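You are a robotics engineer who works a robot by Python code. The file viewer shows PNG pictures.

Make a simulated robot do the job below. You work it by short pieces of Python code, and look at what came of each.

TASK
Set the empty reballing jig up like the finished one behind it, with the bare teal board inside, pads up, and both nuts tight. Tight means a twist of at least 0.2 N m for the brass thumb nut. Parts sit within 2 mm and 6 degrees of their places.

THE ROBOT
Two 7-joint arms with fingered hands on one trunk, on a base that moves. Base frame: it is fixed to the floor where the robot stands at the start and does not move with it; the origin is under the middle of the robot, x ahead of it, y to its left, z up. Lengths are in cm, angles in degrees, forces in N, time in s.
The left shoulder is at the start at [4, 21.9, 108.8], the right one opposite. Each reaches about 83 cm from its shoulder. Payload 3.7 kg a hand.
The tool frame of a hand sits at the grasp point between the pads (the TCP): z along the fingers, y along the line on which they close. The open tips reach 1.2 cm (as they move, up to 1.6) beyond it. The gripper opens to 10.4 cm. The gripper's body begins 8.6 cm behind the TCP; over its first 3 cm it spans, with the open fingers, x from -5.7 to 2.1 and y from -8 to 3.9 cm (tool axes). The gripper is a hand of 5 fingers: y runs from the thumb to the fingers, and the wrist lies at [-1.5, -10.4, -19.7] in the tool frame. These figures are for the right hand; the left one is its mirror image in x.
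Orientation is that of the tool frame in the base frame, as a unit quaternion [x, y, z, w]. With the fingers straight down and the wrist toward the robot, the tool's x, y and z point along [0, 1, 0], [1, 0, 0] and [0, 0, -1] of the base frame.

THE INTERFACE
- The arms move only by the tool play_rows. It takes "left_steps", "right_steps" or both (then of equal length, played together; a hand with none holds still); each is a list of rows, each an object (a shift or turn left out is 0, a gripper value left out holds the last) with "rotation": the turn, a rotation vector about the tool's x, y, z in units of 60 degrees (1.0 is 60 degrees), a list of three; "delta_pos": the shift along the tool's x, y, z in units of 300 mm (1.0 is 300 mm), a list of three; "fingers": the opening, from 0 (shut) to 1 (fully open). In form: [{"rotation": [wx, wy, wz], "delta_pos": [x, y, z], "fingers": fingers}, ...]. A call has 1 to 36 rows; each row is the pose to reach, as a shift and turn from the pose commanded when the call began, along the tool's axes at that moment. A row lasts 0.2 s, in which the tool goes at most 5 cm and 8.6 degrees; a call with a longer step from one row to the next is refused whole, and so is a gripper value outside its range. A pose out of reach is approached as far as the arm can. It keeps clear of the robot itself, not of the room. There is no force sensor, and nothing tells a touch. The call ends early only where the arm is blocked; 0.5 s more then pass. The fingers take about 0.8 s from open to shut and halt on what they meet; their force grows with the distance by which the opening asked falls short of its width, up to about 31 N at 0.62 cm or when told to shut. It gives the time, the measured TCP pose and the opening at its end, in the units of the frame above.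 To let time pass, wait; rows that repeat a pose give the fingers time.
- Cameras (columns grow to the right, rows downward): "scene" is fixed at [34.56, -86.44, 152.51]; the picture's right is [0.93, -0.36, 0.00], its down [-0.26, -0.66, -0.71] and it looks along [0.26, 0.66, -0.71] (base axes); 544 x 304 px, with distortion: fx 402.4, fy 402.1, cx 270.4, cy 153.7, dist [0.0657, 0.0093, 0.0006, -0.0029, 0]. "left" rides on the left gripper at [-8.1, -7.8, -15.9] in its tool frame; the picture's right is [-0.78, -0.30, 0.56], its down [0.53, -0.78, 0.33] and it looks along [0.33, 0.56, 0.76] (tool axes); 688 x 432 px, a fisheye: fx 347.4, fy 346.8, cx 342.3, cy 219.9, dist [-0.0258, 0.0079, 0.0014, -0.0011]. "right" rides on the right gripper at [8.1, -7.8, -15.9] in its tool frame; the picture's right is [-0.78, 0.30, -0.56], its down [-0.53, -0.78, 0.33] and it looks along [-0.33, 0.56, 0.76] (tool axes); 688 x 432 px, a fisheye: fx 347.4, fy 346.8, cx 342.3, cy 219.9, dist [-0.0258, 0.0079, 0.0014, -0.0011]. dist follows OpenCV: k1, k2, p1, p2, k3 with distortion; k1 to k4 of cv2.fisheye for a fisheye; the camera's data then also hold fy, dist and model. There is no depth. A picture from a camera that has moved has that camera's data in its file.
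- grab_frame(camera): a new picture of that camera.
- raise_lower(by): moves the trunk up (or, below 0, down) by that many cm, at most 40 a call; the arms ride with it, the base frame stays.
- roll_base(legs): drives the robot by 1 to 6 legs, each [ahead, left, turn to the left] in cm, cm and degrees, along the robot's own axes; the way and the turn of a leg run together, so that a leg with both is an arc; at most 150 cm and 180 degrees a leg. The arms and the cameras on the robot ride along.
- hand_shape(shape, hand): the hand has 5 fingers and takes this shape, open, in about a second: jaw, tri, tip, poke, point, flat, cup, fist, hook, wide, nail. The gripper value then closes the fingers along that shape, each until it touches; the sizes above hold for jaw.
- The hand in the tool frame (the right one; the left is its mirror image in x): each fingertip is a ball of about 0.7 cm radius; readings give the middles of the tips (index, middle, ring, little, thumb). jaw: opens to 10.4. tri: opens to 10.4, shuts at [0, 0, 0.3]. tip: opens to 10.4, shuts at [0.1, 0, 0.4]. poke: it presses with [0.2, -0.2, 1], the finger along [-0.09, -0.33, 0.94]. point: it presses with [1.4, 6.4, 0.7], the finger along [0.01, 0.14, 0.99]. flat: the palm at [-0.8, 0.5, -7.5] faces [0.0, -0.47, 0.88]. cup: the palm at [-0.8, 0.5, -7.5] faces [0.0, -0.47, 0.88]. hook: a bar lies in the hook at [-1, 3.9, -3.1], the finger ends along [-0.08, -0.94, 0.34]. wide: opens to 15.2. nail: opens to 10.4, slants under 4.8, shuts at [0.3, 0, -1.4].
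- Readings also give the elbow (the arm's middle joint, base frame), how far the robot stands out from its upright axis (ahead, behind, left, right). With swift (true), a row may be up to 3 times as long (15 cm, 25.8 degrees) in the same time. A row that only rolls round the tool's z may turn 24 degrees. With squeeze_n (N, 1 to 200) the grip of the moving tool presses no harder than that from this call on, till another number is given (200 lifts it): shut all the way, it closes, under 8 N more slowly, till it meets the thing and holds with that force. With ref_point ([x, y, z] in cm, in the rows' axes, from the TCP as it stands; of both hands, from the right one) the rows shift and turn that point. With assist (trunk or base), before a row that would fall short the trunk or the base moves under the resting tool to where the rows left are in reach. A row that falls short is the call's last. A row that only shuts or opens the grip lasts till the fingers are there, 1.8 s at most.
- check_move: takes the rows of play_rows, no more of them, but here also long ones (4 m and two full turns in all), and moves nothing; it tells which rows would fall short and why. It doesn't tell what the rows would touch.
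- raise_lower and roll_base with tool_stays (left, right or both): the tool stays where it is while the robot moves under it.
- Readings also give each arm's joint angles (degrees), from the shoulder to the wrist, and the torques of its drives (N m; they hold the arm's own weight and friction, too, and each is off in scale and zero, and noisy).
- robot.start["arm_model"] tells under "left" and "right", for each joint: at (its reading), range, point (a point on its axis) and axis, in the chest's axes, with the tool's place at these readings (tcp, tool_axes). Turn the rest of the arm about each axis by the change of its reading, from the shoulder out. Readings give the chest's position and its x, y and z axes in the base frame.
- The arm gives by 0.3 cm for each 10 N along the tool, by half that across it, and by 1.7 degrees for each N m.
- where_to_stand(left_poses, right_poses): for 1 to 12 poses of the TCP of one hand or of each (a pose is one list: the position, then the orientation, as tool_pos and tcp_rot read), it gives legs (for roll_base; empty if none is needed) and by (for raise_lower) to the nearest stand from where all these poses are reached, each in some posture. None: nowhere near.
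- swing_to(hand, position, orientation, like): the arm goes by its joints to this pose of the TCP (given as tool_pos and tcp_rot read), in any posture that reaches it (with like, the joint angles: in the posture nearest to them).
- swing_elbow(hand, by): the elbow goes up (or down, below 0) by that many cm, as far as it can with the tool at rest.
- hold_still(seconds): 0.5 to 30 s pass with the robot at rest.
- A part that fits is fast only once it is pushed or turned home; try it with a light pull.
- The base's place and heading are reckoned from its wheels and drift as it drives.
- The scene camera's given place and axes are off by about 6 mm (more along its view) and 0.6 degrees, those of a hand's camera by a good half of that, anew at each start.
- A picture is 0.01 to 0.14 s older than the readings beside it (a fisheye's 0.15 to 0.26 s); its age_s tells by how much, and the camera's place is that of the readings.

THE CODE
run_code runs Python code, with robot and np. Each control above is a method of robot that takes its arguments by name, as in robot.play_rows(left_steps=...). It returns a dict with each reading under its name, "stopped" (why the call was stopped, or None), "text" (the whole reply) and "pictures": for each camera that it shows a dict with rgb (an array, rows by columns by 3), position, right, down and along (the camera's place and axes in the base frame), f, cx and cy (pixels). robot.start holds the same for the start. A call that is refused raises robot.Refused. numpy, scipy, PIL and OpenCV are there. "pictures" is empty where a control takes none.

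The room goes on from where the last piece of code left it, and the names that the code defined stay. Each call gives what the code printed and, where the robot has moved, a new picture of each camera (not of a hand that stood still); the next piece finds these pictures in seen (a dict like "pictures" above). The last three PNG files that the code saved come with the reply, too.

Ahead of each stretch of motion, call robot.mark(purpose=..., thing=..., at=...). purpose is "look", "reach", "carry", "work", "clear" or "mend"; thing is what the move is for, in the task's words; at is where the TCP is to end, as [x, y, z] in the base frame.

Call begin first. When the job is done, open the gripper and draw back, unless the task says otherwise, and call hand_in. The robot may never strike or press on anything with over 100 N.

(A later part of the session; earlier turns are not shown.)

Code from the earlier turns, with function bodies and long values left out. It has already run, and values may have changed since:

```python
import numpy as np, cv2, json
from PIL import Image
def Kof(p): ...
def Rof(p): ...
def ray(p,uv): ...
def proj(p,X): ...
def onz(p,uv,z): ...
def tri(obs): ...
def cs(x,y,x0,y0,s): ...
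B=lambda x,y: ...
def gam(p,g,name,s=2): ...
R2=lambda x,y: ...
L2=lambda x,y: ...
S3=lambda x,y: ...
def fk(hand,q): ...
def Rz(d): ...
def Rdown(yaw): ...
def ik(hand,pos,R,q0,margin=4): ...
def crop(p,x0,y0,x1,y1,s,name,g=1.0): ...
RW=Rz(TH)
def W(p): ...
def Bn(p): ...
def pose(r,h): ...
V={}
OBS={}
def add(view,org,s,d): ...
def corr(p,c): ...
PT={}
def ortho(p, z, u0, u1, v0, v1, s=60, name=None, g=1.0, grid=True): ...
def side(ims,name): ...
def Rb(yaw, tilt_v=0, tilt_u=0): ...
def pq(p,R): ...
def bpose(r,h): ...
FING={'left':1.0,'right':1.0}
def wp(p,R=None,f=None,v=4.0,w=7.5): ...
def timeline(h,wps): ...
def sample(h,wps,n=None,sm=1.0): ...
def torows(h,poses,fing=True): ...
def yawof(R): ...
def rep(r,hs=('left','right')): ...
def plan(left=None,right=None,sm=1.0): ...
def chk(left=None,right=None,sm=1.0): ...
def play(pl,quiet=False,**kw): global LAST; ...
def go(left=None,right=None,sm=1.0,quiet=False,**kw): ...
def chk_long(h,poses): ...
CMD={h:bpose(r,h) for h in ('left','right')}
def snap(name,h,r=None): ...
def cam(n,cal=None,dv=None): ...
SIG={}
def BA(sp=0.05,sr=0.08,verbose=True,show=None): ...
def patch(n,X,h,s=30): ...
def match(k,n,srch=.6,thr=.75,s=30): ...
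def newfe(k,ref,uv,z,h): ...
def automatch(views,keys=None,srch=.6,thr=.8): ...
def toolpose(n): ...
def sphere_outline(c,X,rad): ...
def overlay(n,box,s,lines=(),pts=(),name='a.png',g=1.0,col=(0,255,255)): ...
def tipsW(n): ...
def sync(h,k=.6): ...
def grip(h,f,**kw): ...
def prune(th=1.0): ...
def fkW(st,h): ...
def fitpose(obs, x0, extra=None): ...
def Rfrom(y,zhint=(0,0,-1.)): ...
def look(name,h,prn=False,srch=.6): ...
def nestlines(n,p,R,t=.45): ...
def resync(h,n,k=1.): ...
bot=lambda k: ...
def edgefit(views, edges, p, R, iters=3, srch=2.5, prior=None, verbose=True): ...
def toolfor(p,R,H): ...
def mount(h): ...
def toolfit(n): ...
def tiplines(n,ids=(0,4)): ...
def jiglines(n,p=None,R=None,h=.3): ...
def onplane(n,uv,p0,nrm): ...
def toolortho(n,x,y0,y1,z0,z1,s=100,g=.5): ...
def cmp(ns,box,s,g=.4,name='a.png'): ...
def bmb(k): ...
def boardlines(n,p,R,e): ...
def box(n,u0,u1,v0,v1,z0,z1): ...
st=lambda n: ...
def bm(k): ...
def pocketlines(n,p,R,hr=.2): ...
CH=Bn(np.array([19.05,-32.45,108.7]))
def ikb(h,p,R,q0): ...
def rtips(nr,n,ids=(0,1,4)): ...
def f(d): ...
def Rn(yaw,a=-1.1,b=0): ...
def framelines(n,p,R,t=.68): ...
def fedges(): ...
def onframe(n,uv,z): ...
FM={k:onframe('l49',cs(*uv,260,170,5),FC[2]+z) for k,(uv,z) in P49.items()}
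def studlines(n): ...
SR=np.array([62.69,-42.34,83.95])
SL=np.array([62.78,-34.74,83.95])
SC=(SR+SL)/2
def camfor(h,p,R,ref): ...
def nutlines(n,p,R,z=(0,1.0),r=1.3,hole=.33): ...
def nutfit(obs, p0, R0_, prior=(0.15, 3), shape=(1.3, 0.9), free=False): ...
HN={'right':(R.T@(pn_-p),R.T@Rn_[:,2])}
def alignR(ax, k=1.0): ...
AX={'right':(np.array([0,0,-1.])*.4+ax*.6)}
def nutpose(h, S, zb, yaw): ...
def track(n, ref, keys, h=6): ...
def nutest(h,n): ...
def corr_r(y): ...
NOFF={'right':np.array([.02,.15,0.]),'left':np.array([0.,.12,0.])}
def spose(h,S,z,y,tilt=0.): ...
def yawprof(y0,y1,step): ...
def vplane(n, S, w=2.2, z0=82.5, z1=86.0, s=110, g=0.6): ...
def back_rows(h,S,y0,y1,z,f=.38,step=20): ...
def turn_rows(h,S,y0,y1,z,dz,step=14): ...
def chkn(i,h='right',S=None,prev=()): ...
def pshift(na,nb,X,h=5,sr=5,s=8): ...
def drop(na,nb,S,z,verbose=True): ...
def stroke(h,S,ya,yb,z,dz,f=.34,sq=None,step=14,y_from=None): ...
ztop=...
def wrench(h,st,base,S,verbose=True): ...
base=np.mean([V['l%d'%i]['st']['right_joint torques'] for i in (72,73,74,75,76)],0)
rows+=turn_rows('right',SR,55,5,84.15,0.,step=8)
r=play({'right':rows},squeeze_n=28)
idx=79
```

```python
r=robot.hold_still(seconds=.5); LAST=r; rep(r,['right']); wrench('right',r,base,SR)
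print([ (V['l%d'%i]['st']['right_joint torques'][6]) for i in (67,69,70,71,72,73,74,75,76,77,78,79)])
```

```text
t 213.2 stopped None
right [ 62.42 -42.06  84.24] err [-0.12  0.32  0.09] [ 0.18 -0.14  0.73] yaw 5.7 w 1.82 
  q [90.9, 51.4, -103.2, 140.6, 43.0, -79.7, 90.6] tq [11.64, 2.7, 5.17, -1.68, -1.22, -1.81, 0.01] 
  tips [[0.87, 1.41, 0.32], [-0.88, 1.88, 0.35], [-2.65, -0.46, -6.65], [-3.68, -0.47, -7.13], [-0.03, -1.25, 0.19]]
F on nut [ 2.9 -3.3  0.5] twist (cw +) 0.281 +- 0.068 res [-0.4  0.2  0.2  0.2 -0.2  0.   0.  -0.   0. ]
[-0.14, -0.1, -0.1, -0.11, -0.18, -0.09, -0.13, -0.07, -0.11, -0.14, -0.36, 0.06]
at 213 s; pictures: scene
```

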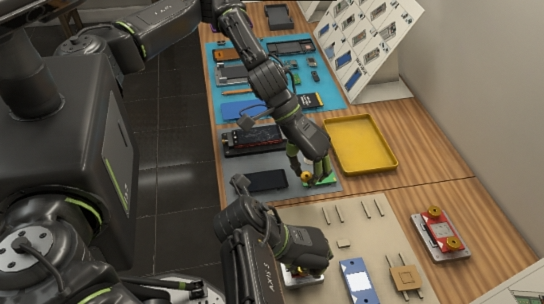

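```python
def corr_l(y): return np.array([.07,0,0])
n='l79'; p,R=toolfit(n); c=cam(n)
crop(V[n]['p'],315,245,385,305,14,'a.png',g=.7)
pc,Rc=CMD['right']
print(pc)
```

```text
[ 62.54 -42.37  84.15]
at 213 s; pictures: a.png
```

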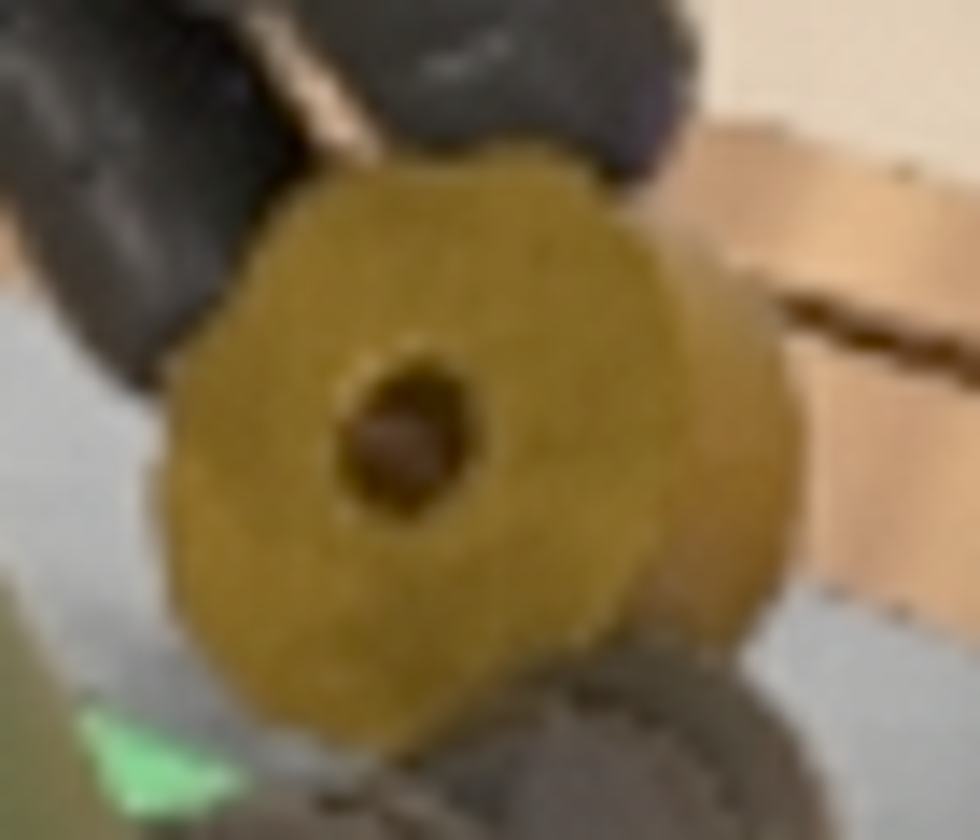

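```python
p,R=toolfit('l79'); c=cam('l79'); uv=np.array(cs(407,438,315,245,14))
X=Bn(onz(c,np.array([uv]),p[2]+.13)[0]); print(R.T@(X-p))
ob=[('l79','h',uv)]+[('l79','t',np.array(cs(*u,315,245,14))) for u in [(330,168),(530,145),(640,225),(690,380),(665,520),(590,630),(370,750),(240,712),(175,600),(152,480),(175,350),(255,240)]]+[('l79','b',np.array(cs(*u,315,245,14))) for u in [(770,310),(806,430),(795,550),(750,630)]]
pn_,Rn_=nutfit(ob,X,np.eye(3),shape=(1.25,.97),prior=(.07,2))
HN['left']=(R.T@(pn_-p),R.T@Rn_[:,2]); print(HN['left'])
AX['left']=np.array([0,0,-1.])*.4+HN['left'][1]*.6; AX['left']/=np.linalg.norm(AX['left'])
ph,Rh=nutpose('left',SL,84.4,35); ph=ph+corr_l(35); print(ph)
pc,Rc=CMD['right']
Rw=[wp(pc+[0,0,.1],Rc,.4,v=.1),wp(pc+[.2,-.3,2.6],Rb(10),.42,v=1.3),wp([66,-52,87],Rb(70),.42,v=3),wp([67,-55,86.5],Rb(90),.42,v=2)]
pl_,Rl_=CMD['left']
Lw=[wp(pl_+[-.3,-.3,0],Rb(-44),None,v=.15),wp([63.3,-33.3,86.6],Rb(25),None,v=2.2),wp(ph,Rh,None,v=1.)]
pl=plan(Lw,Rw)
def pts(h,p,R):
    sx=1 if h=='right' else -1
    return np.array([p+R@np.array([sx*a,b,c]) for a,b,c in [(8.1,-7.8,-15.9),(0,6,-4),(0,6,-9),(-5,3,-8),(0,-5,-4),(-1.5,-10.4,-19.7),(0,0,0)]])
for (a,Ra,_),(b,Rb_,f) in zip(pl['left'],pl['right']):
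    D=np.linalg.norm(pts('left',a,Ra)[:,None]-pts('right',b,Rb_)[None],axis=2); print(a.round(1),round(yawof(Ra)),b.round(1),round(yawof(Rb_)),round(f,2),'min %.1f'%D.min())
chk(Lw,Rw);
```

```text
[ 0.1   0.32 -0.13]
nut [ 68.22 -23.06  87.18] axis [-0.4  -1.85] shape [1.26 0.97] res 0.92
(array([ 0.05,  0.28, -0.2 ]), array([-0.03,  0.02, -1.  ]))
[ 62.66 -34.94  85.55]
[ 68. -23.  87.] -45 [ 62.5 -42.4  84.2] 5 0.17 min 12.3
[ 67.9 -23.1  87. ] -45 [ 62.6 -42.4  84.7] 6 0.39 min 12.2
[ 67.8 -23.2  87. ] -44 [ 62.7 -42.6  85.8] 8 0.41 min 12.4
[ 67.5 -23.8  87. ] -41 [ 62.8 -43.   86.7] 12 0.42 min 12.1
[ 67.  -24.8  86.9] -34 [ 63.2 -44.   86.8] 18 0.42 min 11.9
[ 66.6 -25.8  86.9] -27 [ 63.6 -45.   86.8] 25 0.42 min 11.8
[ 66.1 -26.9  86.9] -19 [ 63.9 -46.1  86.8] 32 0.42 min 11.9
[ 65.7 -27.9  86.8] -12 [ 64.3 -47.2  86.9] 39 0.42 min 12.1
[ 65.2 -28.9  86.8] -5 [ 64.7 -48.2  86.9] 46 0.42 min 12.4
[ 64.8 -29.9  86.7] 2 [ 65.1 -49.3  86.9] 53 0.42 min 12.8
[ 64.3 -31.   86.7] 9 [ 65.4 -50.4  87. ] 60 0.42 min 13.3
[ 63.9 -32.   86.7] 16 [ 65.8 -51.4  87. ] 66 0.42 min 12.3
[ 63.4 -33.   86.6] 23 [ 66.2 -52.5  86.9] 73 0.42 min 11.2
[ 63.1 -33.8  86.3] 28 [ 66.5 -53.5  86.7] 80 0.42 min 10.4
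[ 62.8 -34.6  85.8] 33 [ 66.8 -54.5  86.6] 87 0.42 min 9.6
[ 62.7 -34.9  85.6] 35 [ 67.  -55.   86.5] 90 0.42 min 9.3
16 rows: every row is in reach
left fingertips at the last pose, as now bent (base frame): [[57.0, -45.8, 85.1], [56.3, -44.3, 85.2], [53.6, -43.6, 92.0], [52.9, -42.6, 92.4], [53.7, -46.4, 85.3]]
right fingertips at the last pose, as now bent (base frame): [[55.1, -64.8, 86.2], [57.0, -64.7, 86.2], [58.2, -67.4, 93.1], [59.3, -67.6, 93.6], [55.5, -67.7, 86.3]]
at 213 s; pictures: scene
```

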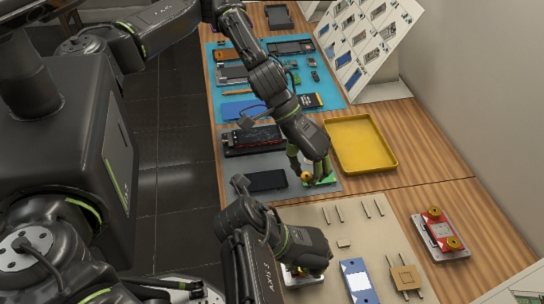

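```python
HN['left']=(np.array([.04,.24,-.16]),HN['left'][1]); ph,Rh=nutpose('left',SL,84.4,35); ph=ph+corr_l(35)
FING['right']=.4
Rw=[wp(pc+[.2,-.3,2.6],Rb(10),.42,v=1.3),wp([66,-52,87],Rb(70),.42,v=3),wp([67,-55,86.5],Rb(90),.42,v=2)]
Lw=[wp(pl_+[-.3,-.3,0],Rb(-44),None,v=.2),wp([63.3,-33.3,86.6],Rb(25),None,v=2.2),wp(ph,Rh,None,v=1.)]
pl=plan(Lw,Rw); pl['right']=[(pc,Rc,.4)]+pl['right']; pl['left']=[(pl_,Rl_,FING['left'])]+pl['left']
robot.mark(purpose='carry',thing='brass thumb nut',at=list(W(ph)))
r=play(pl)
look('l80','left'); look('r80','right')
Image.fromarray(V['l80']['p']['rgb']).resize((1376,864),Image.LANCZOS).save('l.png')
Image.fromarray(V['r80']['p']['rgb']).resize((1376,864),Image.LANCZOS).save('r.png')
```

```text
t 218.3 stopped None
left [ 62.67 -34.88  85.78] err [-0.01  0.03  0.19] [ 0.26 -0.22 -0.31] yaw 34.7 w 2.03 
  q [91.8, -5.3, -97.2, 103.4, 65.9, -112.1, 140.4] tq [12.58, 1.39, 7.1, -0.42, -0.49, -0.49, 0.09] 
  tips [[-0.95, 1.7, 0.45], [0.81, 1.65, 0.3], [2.49, -0.41, -6.5], [3.71, -0.62, -6.94], [-0.21, -1.57, 0.21]]
right [ 66.93 -55.04  86.59] err [-0.07 -0.04  0.09] [0.22 0.14 0.16] yaw 90.2 w 4.18 
  q [94.3, 67.9, -99.3, 99.3, 124.6, -67.2, -67.4] tq [11.42, -0.65, 6.69, -0.08, 0.65, 0.3, 0.0] 
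  tips [[0.87, 2.87, 0.52], [-0.91, 3.0, 0.45], [-2.45, -0.72, -5.57], [-3.69, -0.82, -6.21], [0.01, -2.9, 0.33]]
l80 8; 

l80 tool [ 62.64 -35.    85.65] dv [ 0.02  0.02 -0.04  0.03  0.05  0.02]
r80 5; 
drop r80 jNL 1.5; 
r80 tool [ 67.02 -55.1   86.49] dv [-0.08 -0.08  0.01  0.06 -0.06  0.03]
at 218 s; pictures: scene, right, left, l.png, r.png
```

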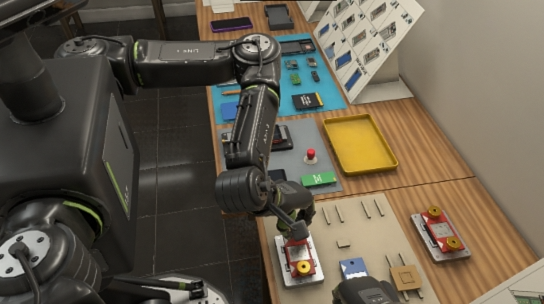

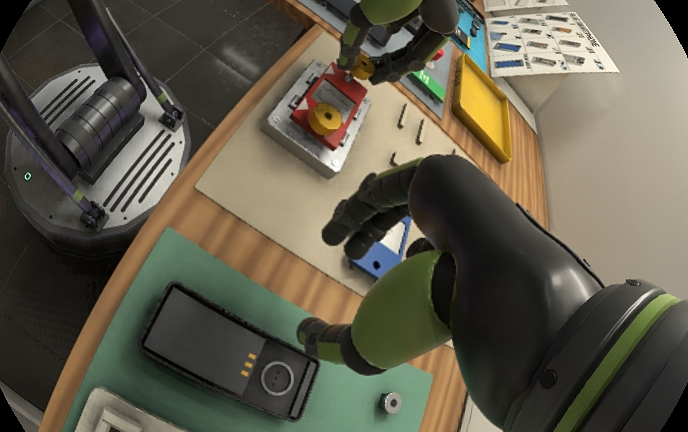

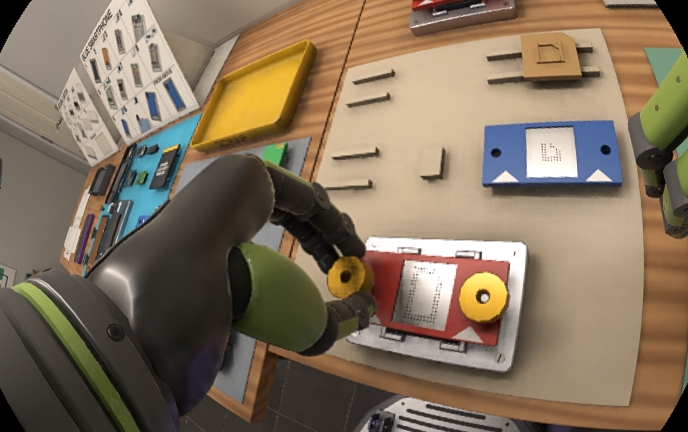

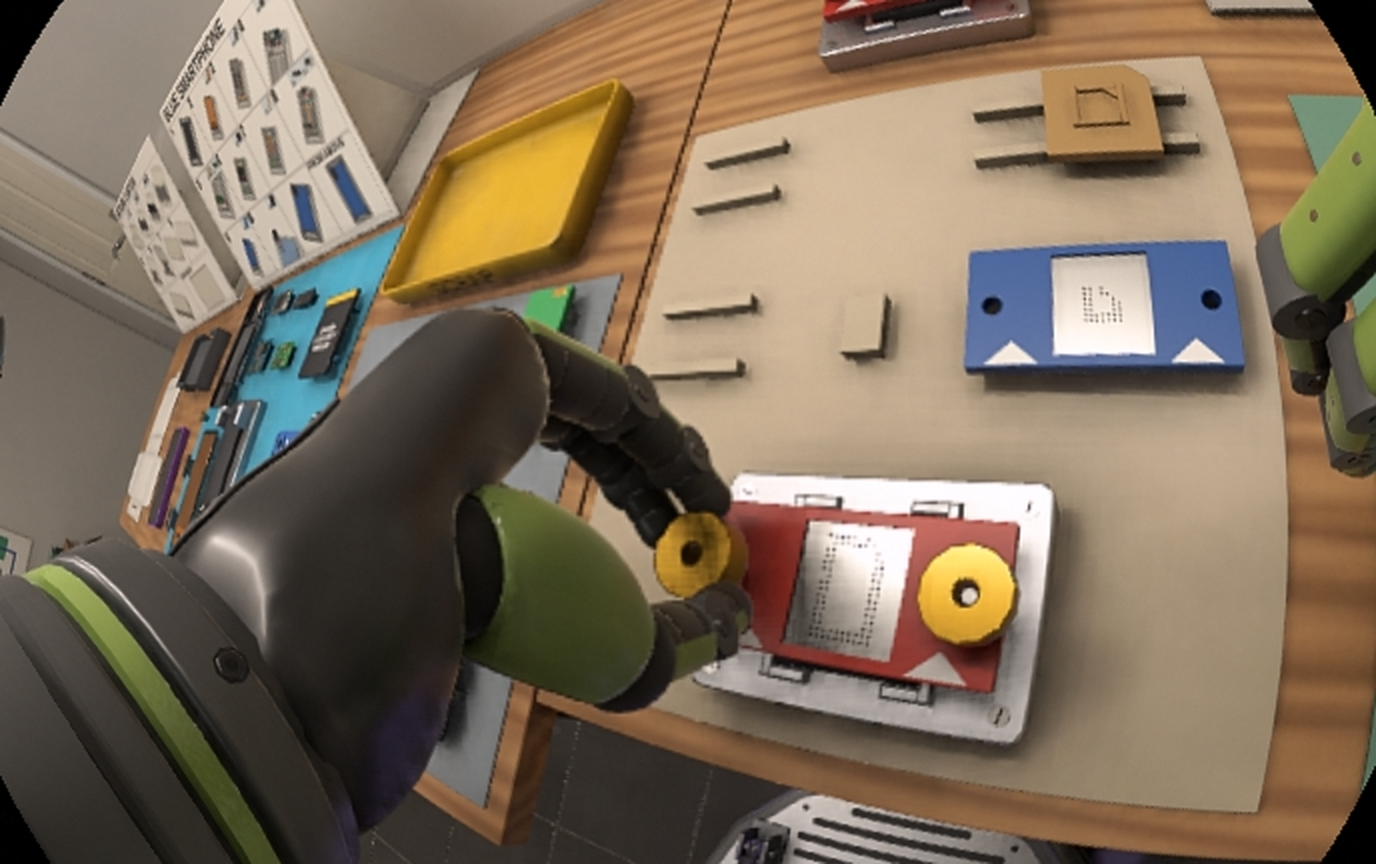

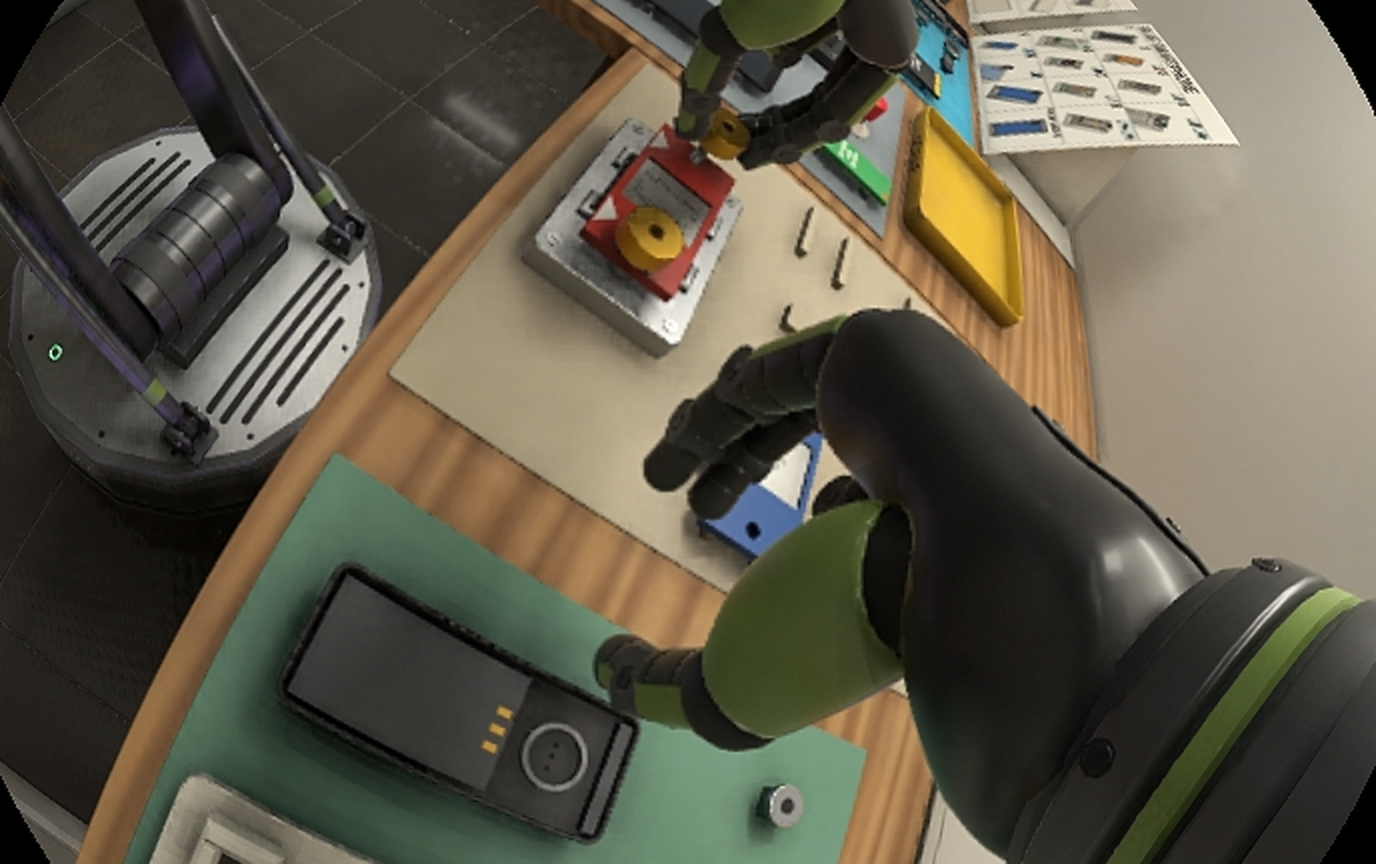

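```python
pn_,Rn_=nutest('left','l80'); print(pn_,pn_-1.35*Rn_[:,2]-SL)
JS=('jNR','jFR','jNL','jFL')
overlay('l80',(315,225,540,380),6,nutlines('l80',pn_,Rn_,z=(0,.97),r=1.25)+nutlines('l80',np.r_[SR[:2],84.4],np.eye(3),z=(0,),r=1.25),pts=[proj(cam('l80'),PT[k])[0] for k in JS],name='a.png',g=.9)
overlay('r80',(255,45,385,185),8,nutlines('r80',pn_,Rn_,z=(0,.97),r=1.25)+nutlines('r80',np.r_[SR[:2],84.4],np.eye(3),z=(0,),r=1.25),pts=[proj(cam('r80'),PT[k])[0] for k in JS]+list(proj(cam('r80'),W([SL,np.r_[SL[:2],83.]]))),name='b.png',g=.7)
crop(V['r80']['p'],335,48,385,92,18,'c.png',g=.6)
```

```text
[ 62.82 -34.83  85.81] [ 0.02 -0.08  0.51]
at 218 s; pictures: a.png, b.png, c.png
```

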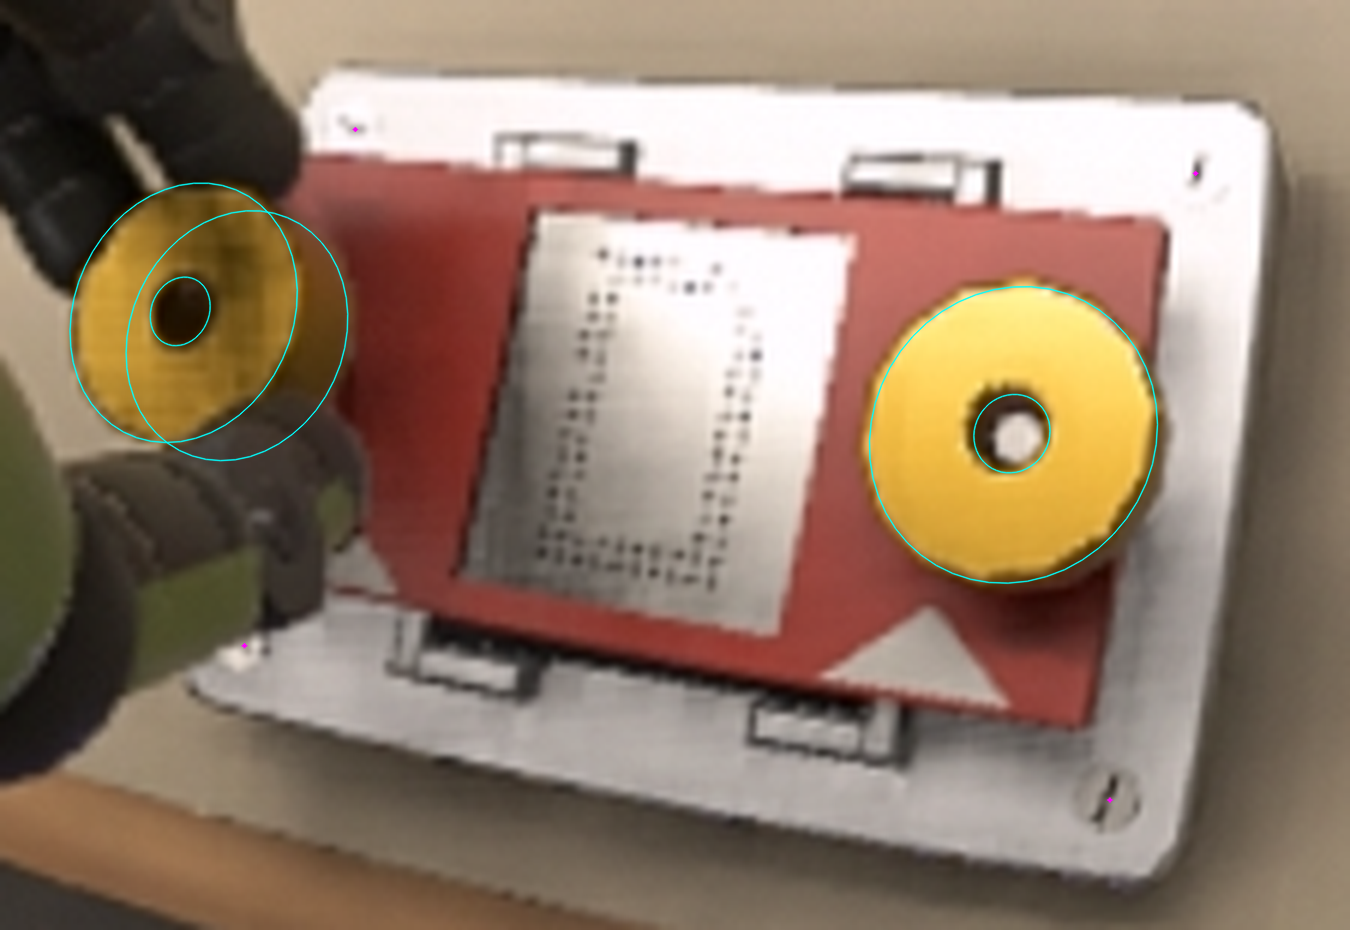

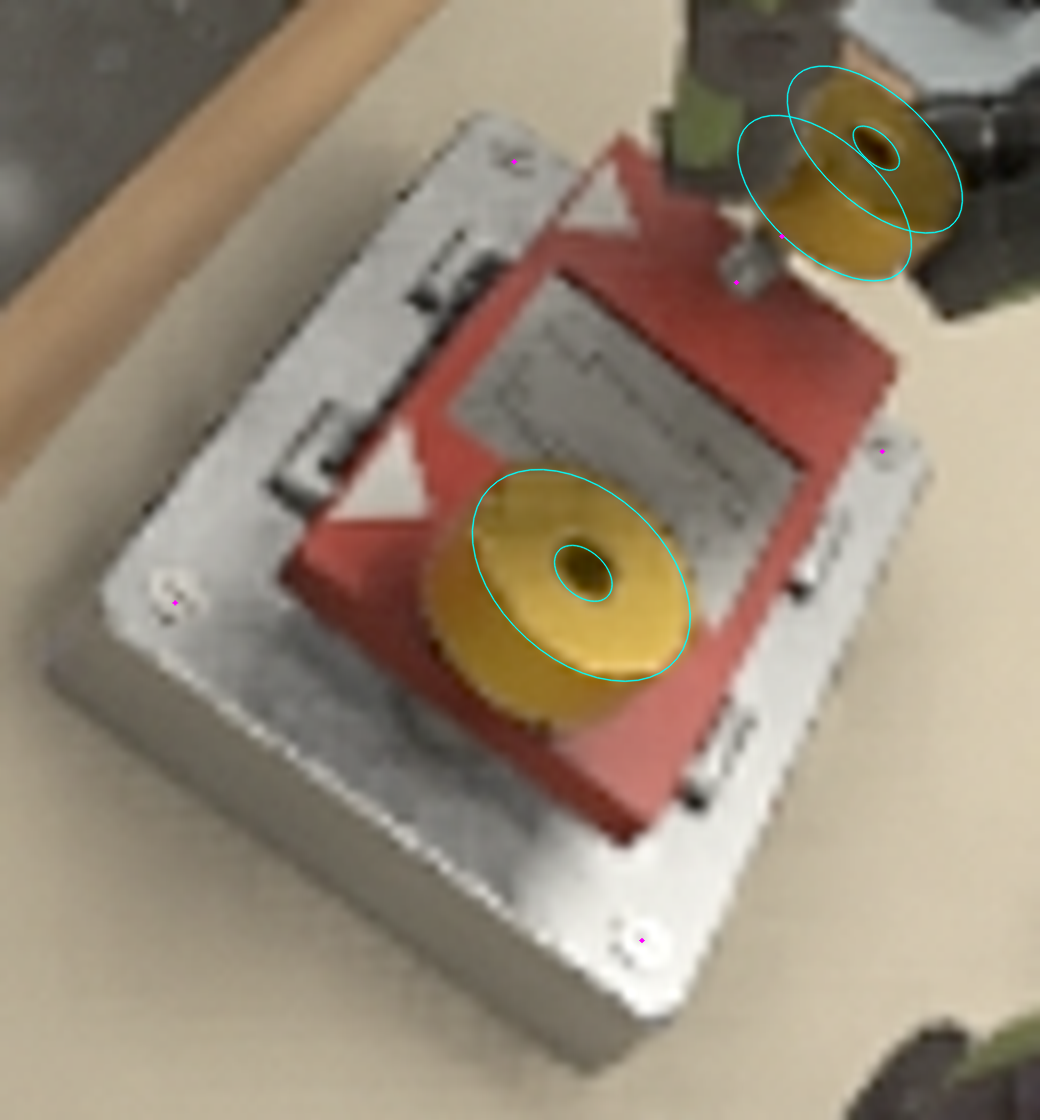

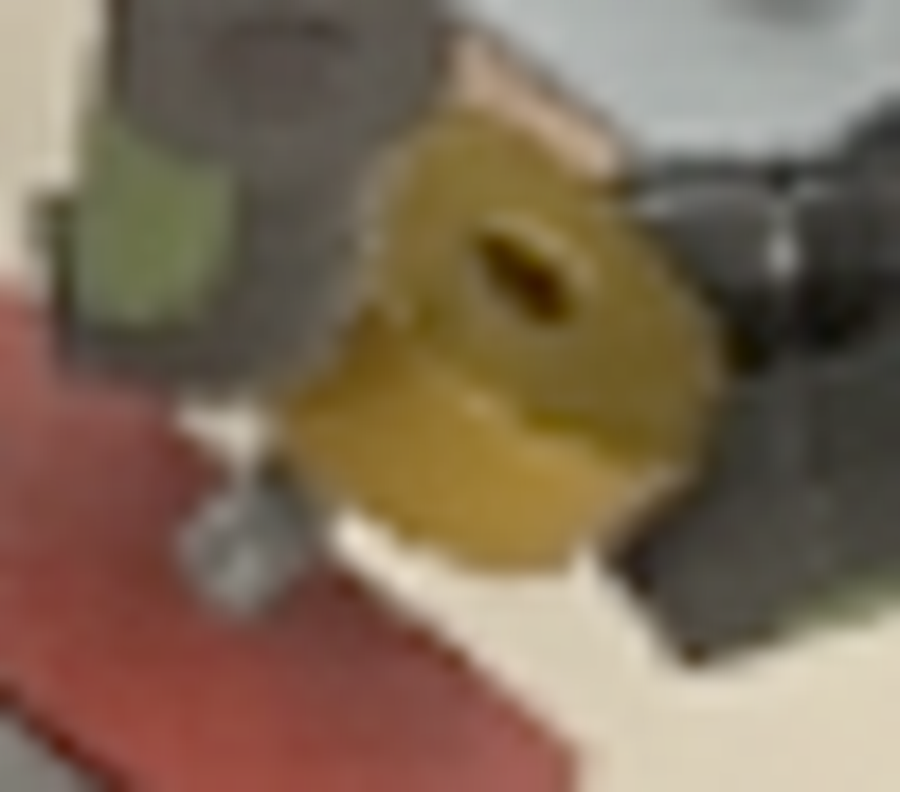

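```python
for n,k,uv in [('l80','jFL',cs(352,126,315,225,6)),('l80','jFR',cs(1196,171,315,225,6)),('l80','jNR',cs(1107,798,315,225,6)),('r80','jNR',cs(175,598,255,45,8)),('r80','jFR',cs(643,940,255,45,8)),('r80','jFL',cs(882,449,255,45,8)),('r80','jNL',cs(514,159,255,45,8))]:
    OBS[n,k]=np.array(uv); SIG[n,k]=.3
BA(sp=.08,verbose=False)
X,e=tri([(cam('l80'),np.array(cs(183,311,315,225,6))),(cam('r80'),np.array(cs(523,276,335,48,18)))]); X=Bn(X); print('nut1',X,e)
X2,e=tri([(cam('l80'),np.array(cs(1008,428,315,225,6))),(cam('r80'),np.array(cs(587,570,255,45,8)))]); print('nut2',Bn(X2),e)
print('stud tip',Bn(onz(cam('l80'),np.array([cs(1017,437,315,225,6)]),83.95)[0]))
PL={'c1':(1165,222),'c2':(1085,722),'t1':(930,604),'w1':(856,234),'w2':(779,635),'w3t':(457,576),'t1b':(362,537)}
PR={'c2':(297,553),'c1':(642,821),'c3':(622,131),'c4':(900,360),'t1':(434,520),'t1b':(640,235),'w2':(445,411)}
ob=[('l80',FM[k],np.array(cs(*uv,315,225,6))) for k,uv in PL.items()]+[('r80',FM[k],np.array(cs(*uv,255,45,8))) for k,uv in PR.items()]
pf,Rf,_=fitpose(ob,np.r_[SC[:2],83,0,0,89]); print(pf+Rf@[-3.8,0,0],pf+Rf@[3.8,0,0])
```

```text
nut1 [ 62.79 -34.87  85.8 ] [array([-0.1,  0.3]), array([0.1, 0.1])]
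nut2 [ 62.71 -42.32  84.43] [array([-0. ,  0.1]), array([0.1, 0. ])]
stud tip [ 62.71 -42.3   83.95]
pose [ 62.71 -38.54  83.06  -0.24   1.28  89.11] res 4.0 1.41
[ 62.65 -42.34  83.12] [ 62.76 -34.74  82.99]
at 218 s; pictures: none, as the robot has not moved
```

```python
pc,Rc=CMD['left']; d=np.array([.01,.13,0])
p80,R80=toolfit('l80'); HN['left']=(R80.T@(X-p80),HN['left'][1]); print(HN['left'])
r=play({'left':[(pc+d+[0,0,-.15],Rc,None),(pc+d+[0,0,-.42],Rc,None)]})
REF={'left':'l80','right':'r80'}
def both(i):
    for h in ('left','right'):
        n=h[0]+str(i); look(n,h); track(n,REF[h],JS)
both(81)
d1,m1=pshift('r80','r81',X,h=7,sr=9); d2,m2=pshift('l80','l81',X,h=9,sr=14); print(m1,m2)
X1,e=tri([(cam('l81'),proj(cam('l81'),W(X))[0]+d2),(cam('r81'),proj(cam('r81'),W(X))[0]+d1)]); print(Bn(X1),e,nutest('left','l81')[0])
crop(V['r81']['p'],335,48,385,92,14,'a.png',g=.6)
```

```text
(array([ 0.01,  0.2 , -0.16]), array([-0.03,  0.02, -1.  ]))
t 219.2 stopped None
left [ 62.74 -34.66  85.16] err [ 0.05  0.12 -0.01] [ 0.26 -0.22 -0.31] yaw 34.7 w 2.12 
  q [91.3, -5.1, -97.8, 103.6, 65.3, -111.7, 140.6] tq [12.27, 0.2, 7.28, -0.64, -0.5, -0.52, 0.06] 
  tips [[-0.95, 1.7, 0.45], [0.8, 1.66, 0.3], [2.49, -0.41, -6.5], [3.71, -0.62, -6.94], [-0.09, -1.53, 0.21]]
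l81 8; 

l81 tool [ 62.72 -34.73  85.2 ] dv [-0.01 -0.05 -0.    0.04  0.01  0.02]
r81 5; 
drop r81 jNL 1.3; 
r81 tool [ 67.03 -55.1   86.5 ] dv [-0.07 -0.08  0.02  0.06 -0.05  0.04]
0.9439694881439209 0.9741021394729614
[ 62.86 -34.6   85.44] [array([-0.1,  0.5]), array([0.2, 0.2])] [ 62.87 -34.6   85.36]
at 219 s; pictures: scene, left, a.png
```

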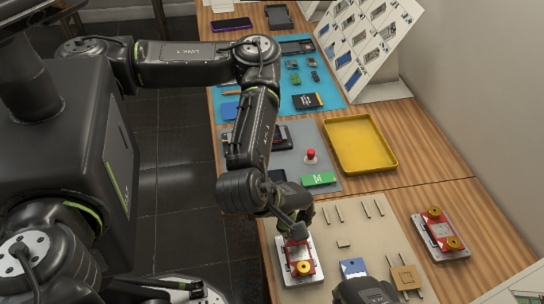

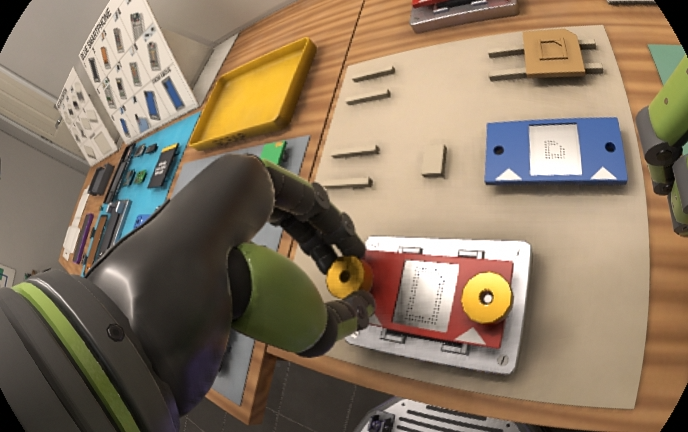

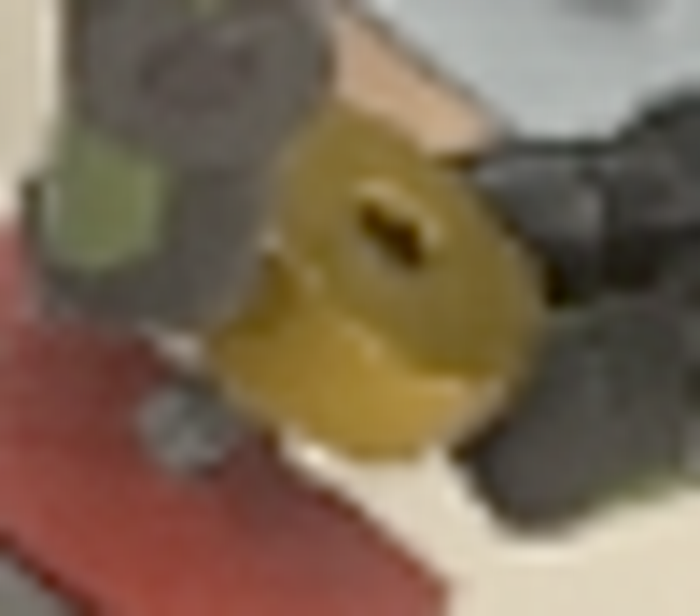

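```python
pc,Rc=CMD['left']; d=np.array([-.04,-.08,-.1])
r=play({'left':[(pc+d,Rc,None)]})
def nutnow(i):
    both(i)
    d1,m1=pshift('r80','r%d'%i,X,h=7,sr=14); d2,m2=pshift('l80','l%d'%i,X,h=9,sr=20)
    X1,e=tri([(cam('l%d'%i),proj(cam('l%d'%i),W(X))[0]+d2),(cam('r%d'%i),proj(cam('r%d'%i),W(X))[0]+d1)]); print(round(m1,2),round(m2,2),Bn(X1),e,nutest('left','l%d'%i)[0])
    crop(V['r%d'%i]['p'],335,48,385,92,14,'a.png',g=.6)
nutnow(82)
```

```text
t 219.9 stopped None
left [ 62.64 -34.86  85.05] err [-0.01 -0.   -0.02] [ 0.26 -0.22 -0.31] yaw 34.7 w 2.12 
  q [91.1, -5.3, -97.9, 103.4, 65.2, -111.7, 140.6] tq [12.3, 0.26, 6.9, -0.58, -0.53, -0.47, 0.11] 
  tips [[-0.95, 1.7, 0.45], [0.8, 1.66, 0.3], [2.49, -0.41, -6.5], [3.71, -0.62, -6.94], [-0.09, -1.53, 0.21]]
l82 8; 

l82 tool [ 62.68 -34.84  85.09] dv [-0.02 -0.02  0.02  0.02 -0.01 -0.01]
r82 5; 
drop r82 jNL 1.5; 
r82 tool [ 67.03 -55.11  86.49] dv [-0.08 -0.08  0.02  0.07 -0.06  0.01]
0.92 0.98 [ 62.83 -34.69  85.31] [array([-0.1,  0.4]), array([0.2, 0.2])] [ 62.83 -34.72  85.26]
at 220 s; pictures: scene, a.png
```

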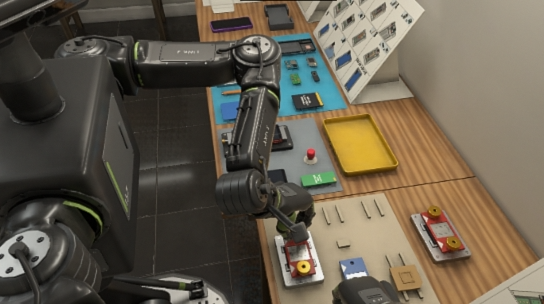

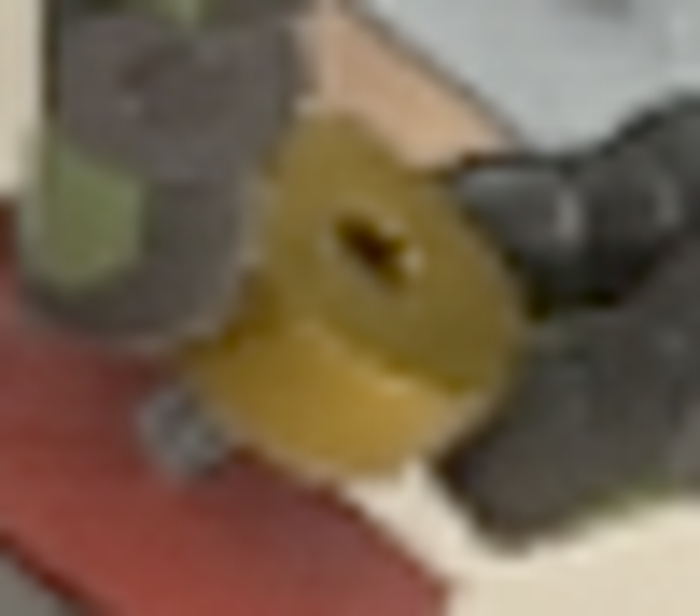

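```python
pc,Rc=CMD['left']
r=play({'left':[(pc+[-.01,0,-k],Rc,None) for k in (.2,.42,.62)]})
nutnow(83)
```

```text
t 220.8 stopped None
left [ 62.64 -34.86  84.58] err [ 0.   -0.    0.13] [ 0.22 -0.33 -0.31] yaw 34.7 w 2.16 
  q [90.6, -5.4, -98.4, 103.3, 64.6, -111.4, 141.0] tq [11.22, 0.84, 5.67, -0.12, 0.05, -0.66, -0.02] 
  tips [[-0.78, 1.74, 0.37], [0.8, 1.66, 0.3], [2.49, -0.41, -6.5], [3.71, -0.62, -6.94], [0.04, -1.51, 0.25]]
l83 8; 

l83 tool [ 62.67 -34.87  84.72] dv [-0.06 -0.06 -0.15  0.04  0.04  0.03]
r83 5; 
drop l83 jFL 2.5; drop r83 jNL 1.4; 
r83 tool [ 67.03 -55.13  86.49] dv [-0.07 -0.08  0.02  0.05 -0.05  0.03]
0.86 0.99 [ 62.79 -34.77  85.06] [array([ 0. , -0.2]), array([-0.1, -0.1])] [ 62.82 -34.75  84.9 ]
at 221 s; pictures: scene, left, a.png
```

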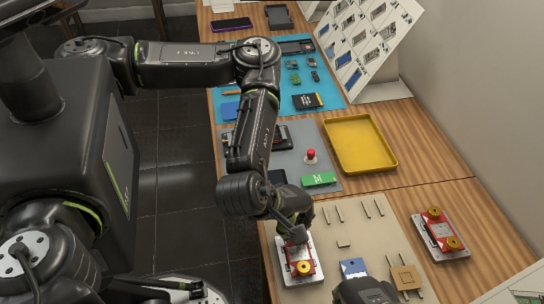

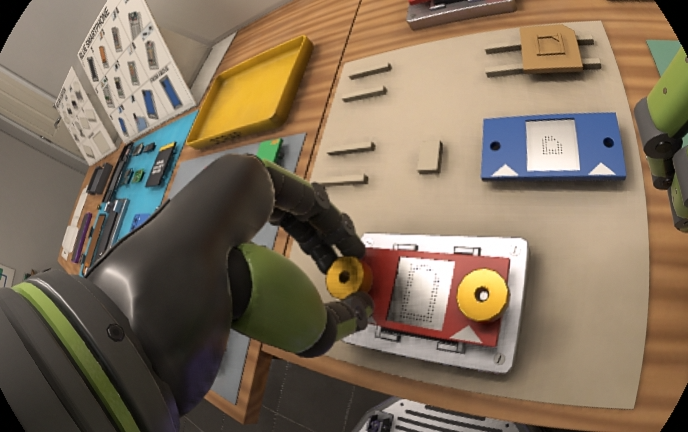

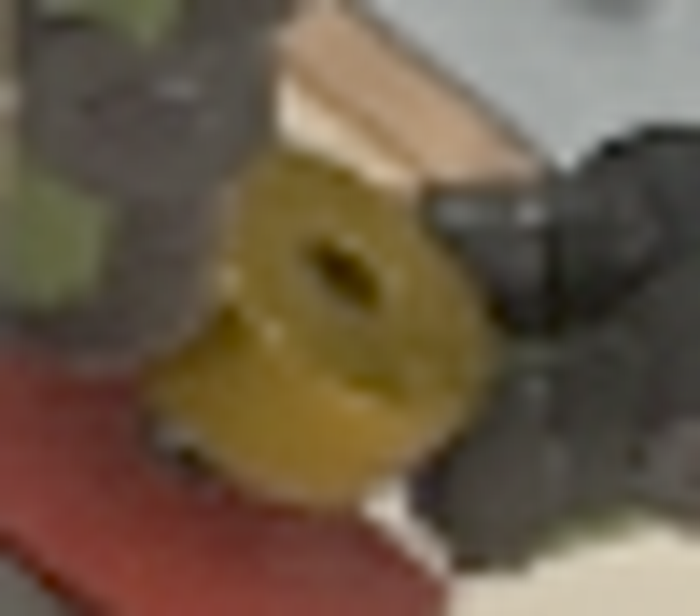

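```python
SL=np.array([62.80,-34.74,83.95]); NOFF['left']=np.array([.01,.18,0.])
def corr_l(y): return np.array([0.,0.,0])+np.array([.05,0,0])*np.clip((35-y)/60,0,1)
pc,Rc=CMD['left']; print(pc,spose('left',SL,pc[2],35,1.)[0])
side([vplane(n,SL,w=1.6,z0=82,z1=86.2,s=110) for n in ('r82','r83')]+[vplane('r83',SR,w=1.6,z0=82,z1=86.2,s=110)],'b.png')
rows=[spose('left',SL,pc[2]-.06*(35-y)/200,y,1.)+(None,) for y in yawprof(35,-165,14)]
t=robot.check_move(left_steps=torows('left',rows))['text']; print(len(rows),t)
q=np.array(LAST['left_joint angles'])
for p_,R_,_ in rows[::2]:
    q,e=ikb('left',p_,R_,q); P=fk('left',q)[2]; print(round(yawof(R_)),q.round(),'elbow',(P[3]+CH).round(),'wrist',(P[5]+CH).round())
```

```text
[ 62.64 -34.86  84.45] [ 62.66 -34.85  84.45]
16 left hand would fall short: row 14, 15, 16 (row 14: the arm would meet the robot's body; short by 0.0 cm and 123.0 degrees; another posture of the arm reaches the last pose; with assist the robot looks for a place from which the rows are in reach)
left fingertips at the last pose, as now bent (base frame): [[53.8, -44.9, 84.0], [53.9, -46.6, 84.0], [56.2, -48.2, 90.8], [56.4, -49.4, 91.3], [57.0, -45.5, 84.1]]
30 [  91.   -4. -100.  105.   63. -109.  138.] elbow [ 60. -11. 109.] wrist [ 53. -39. 104.]
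5 [  94.    3. -103.  115.   55.  -94.  119.] elbow [ 60.  -7. 111.] wrist [ 52. -34. 104.]
-23 [  97.   13. -105.  120.   49.  -74.   95.] elbow [ 60.  -1. 112.] wrist [ 54. -29. 104.]
-51 [  99.   20. -109.  118.   56.  -49.   64.] elbow [ 59.   3. 113.] wrist [ 57. -25. 104.]
-79 [  93.   24. -103.  110.   84.  -41.   10.] elbow [ 58.   5. 110.] wrist [ 63. -24. 104.]
-107 [ 84.  21. -91.  97. 107. -57. -38.] elbow [ 59.   3. 105.] wrist [ 68. -25. 104.]
-135 [ 81.  12. -87.  82. 117. -76. -69.] elbow [ 60.  -2. 104.] wrist [ 72. -28. 104.]
-160 [ 82.   3. -87.  69. 119. -93. -92.] elbow [ 60.  -7. 104.] wrist [ 74. -33. 104.]
at 221 s; pictures: scene, b.png
```

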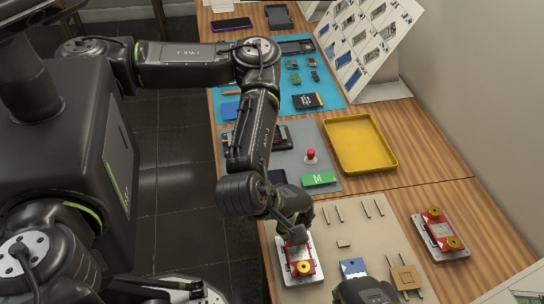

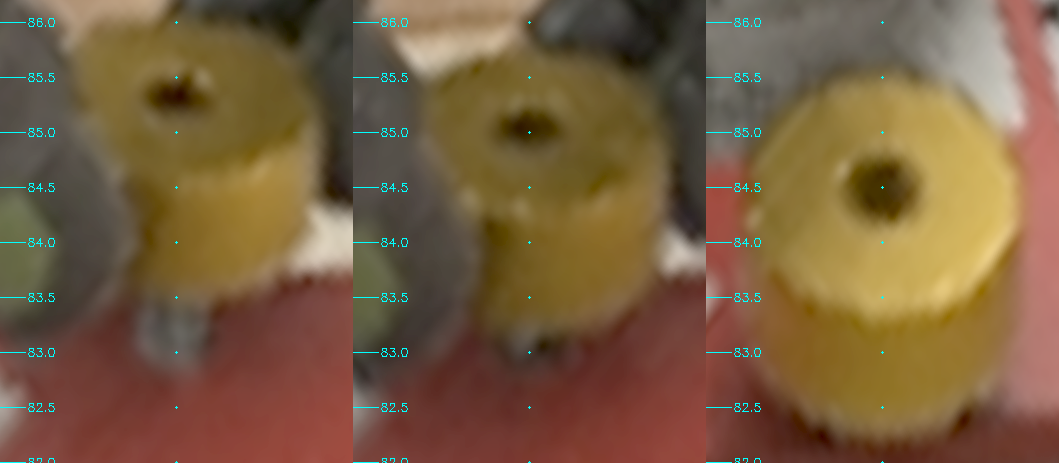

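```python
for yb in (-150,-140,-130,-120):
    rows=[spose('left',SL,pc[2]-.06*(35-y)/200,y,1.)+(None,) for y in yawprof(35,yb,14)]
    t=robot.check_move(left_steps=torows('left',rows))['text']; print(yb,len(rows),t.split('\n')[0])
```

```text
-150 15 left hand would fall short: row 14, 15 (row 14: the arm would meet the robot's body; short by 0.0 cm and 126.0 degrees; another posture of the arm reaches the last pose; with assist the robot looks for a place from which the rows are in reach)
-140 15 every row is in reach
-130 14 every row is in reach
-120 13 every row is in reach
at 221 s; pictures: scene
```

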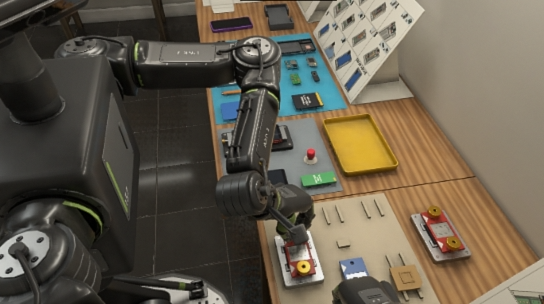

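```python
rows=[spose('left',SL,pc[2]-.05*(35-y)/165,y,1.)+(None,) for y in yawprof(35,-130,14)]
robot.mark(purpose='work',thing='brass thumb nut',at=list(W(rows[-1][0])))
r=play({'left':rows}); print(Bn(r['left_elbow']))
look('r84','right'); track('r84','r80',JS); look('l84','left')
side([vplane(n,SL,w=1.6,z0=82,z1=86.2,s=110) for n in ('r83','r84')],'a.png')
crop(V['l84']['p'],290,220,450,350,6,'b.png',g=.7)
```

```text
t 223.9 stopped None
left [ 62.93 -34.57  84.5 ] err [-0.02  0.02  0.1 ] [-0.17 -0.42  0.03] yaw -130.0 w 2.11 
  q [86.2, 14.4, -93.5, 85.7, 121.1, -67.9, -66.6] tq [13.49, -0.57, 7.52, -0.38, 0.65, 0.45, -0.03] 
  tips [[-0.83, 1.54, 0.35], [0.75, 1.62, 0.34], [2.49, -0.41, -6.5], [3.71, -0.62, -6.94], [-0.1, -1.63, 0.22]]
[ 59.69  -0.33 106.73]
r84 4; 

r84 tool [ 67.01 -55.14  86.49] dv [-0.05  0.02 -0.11  0.   -0.03 -0.03]
l84 2; 
drop l84 blueh1 4.3; 
l84 tool [ 62.91 -34.56  84.67] dv [-0.08 -0.06  0.02  0.03 -0.04 -0.  ]
at 224 s; pictures: scene, left, a.png, b.png
```

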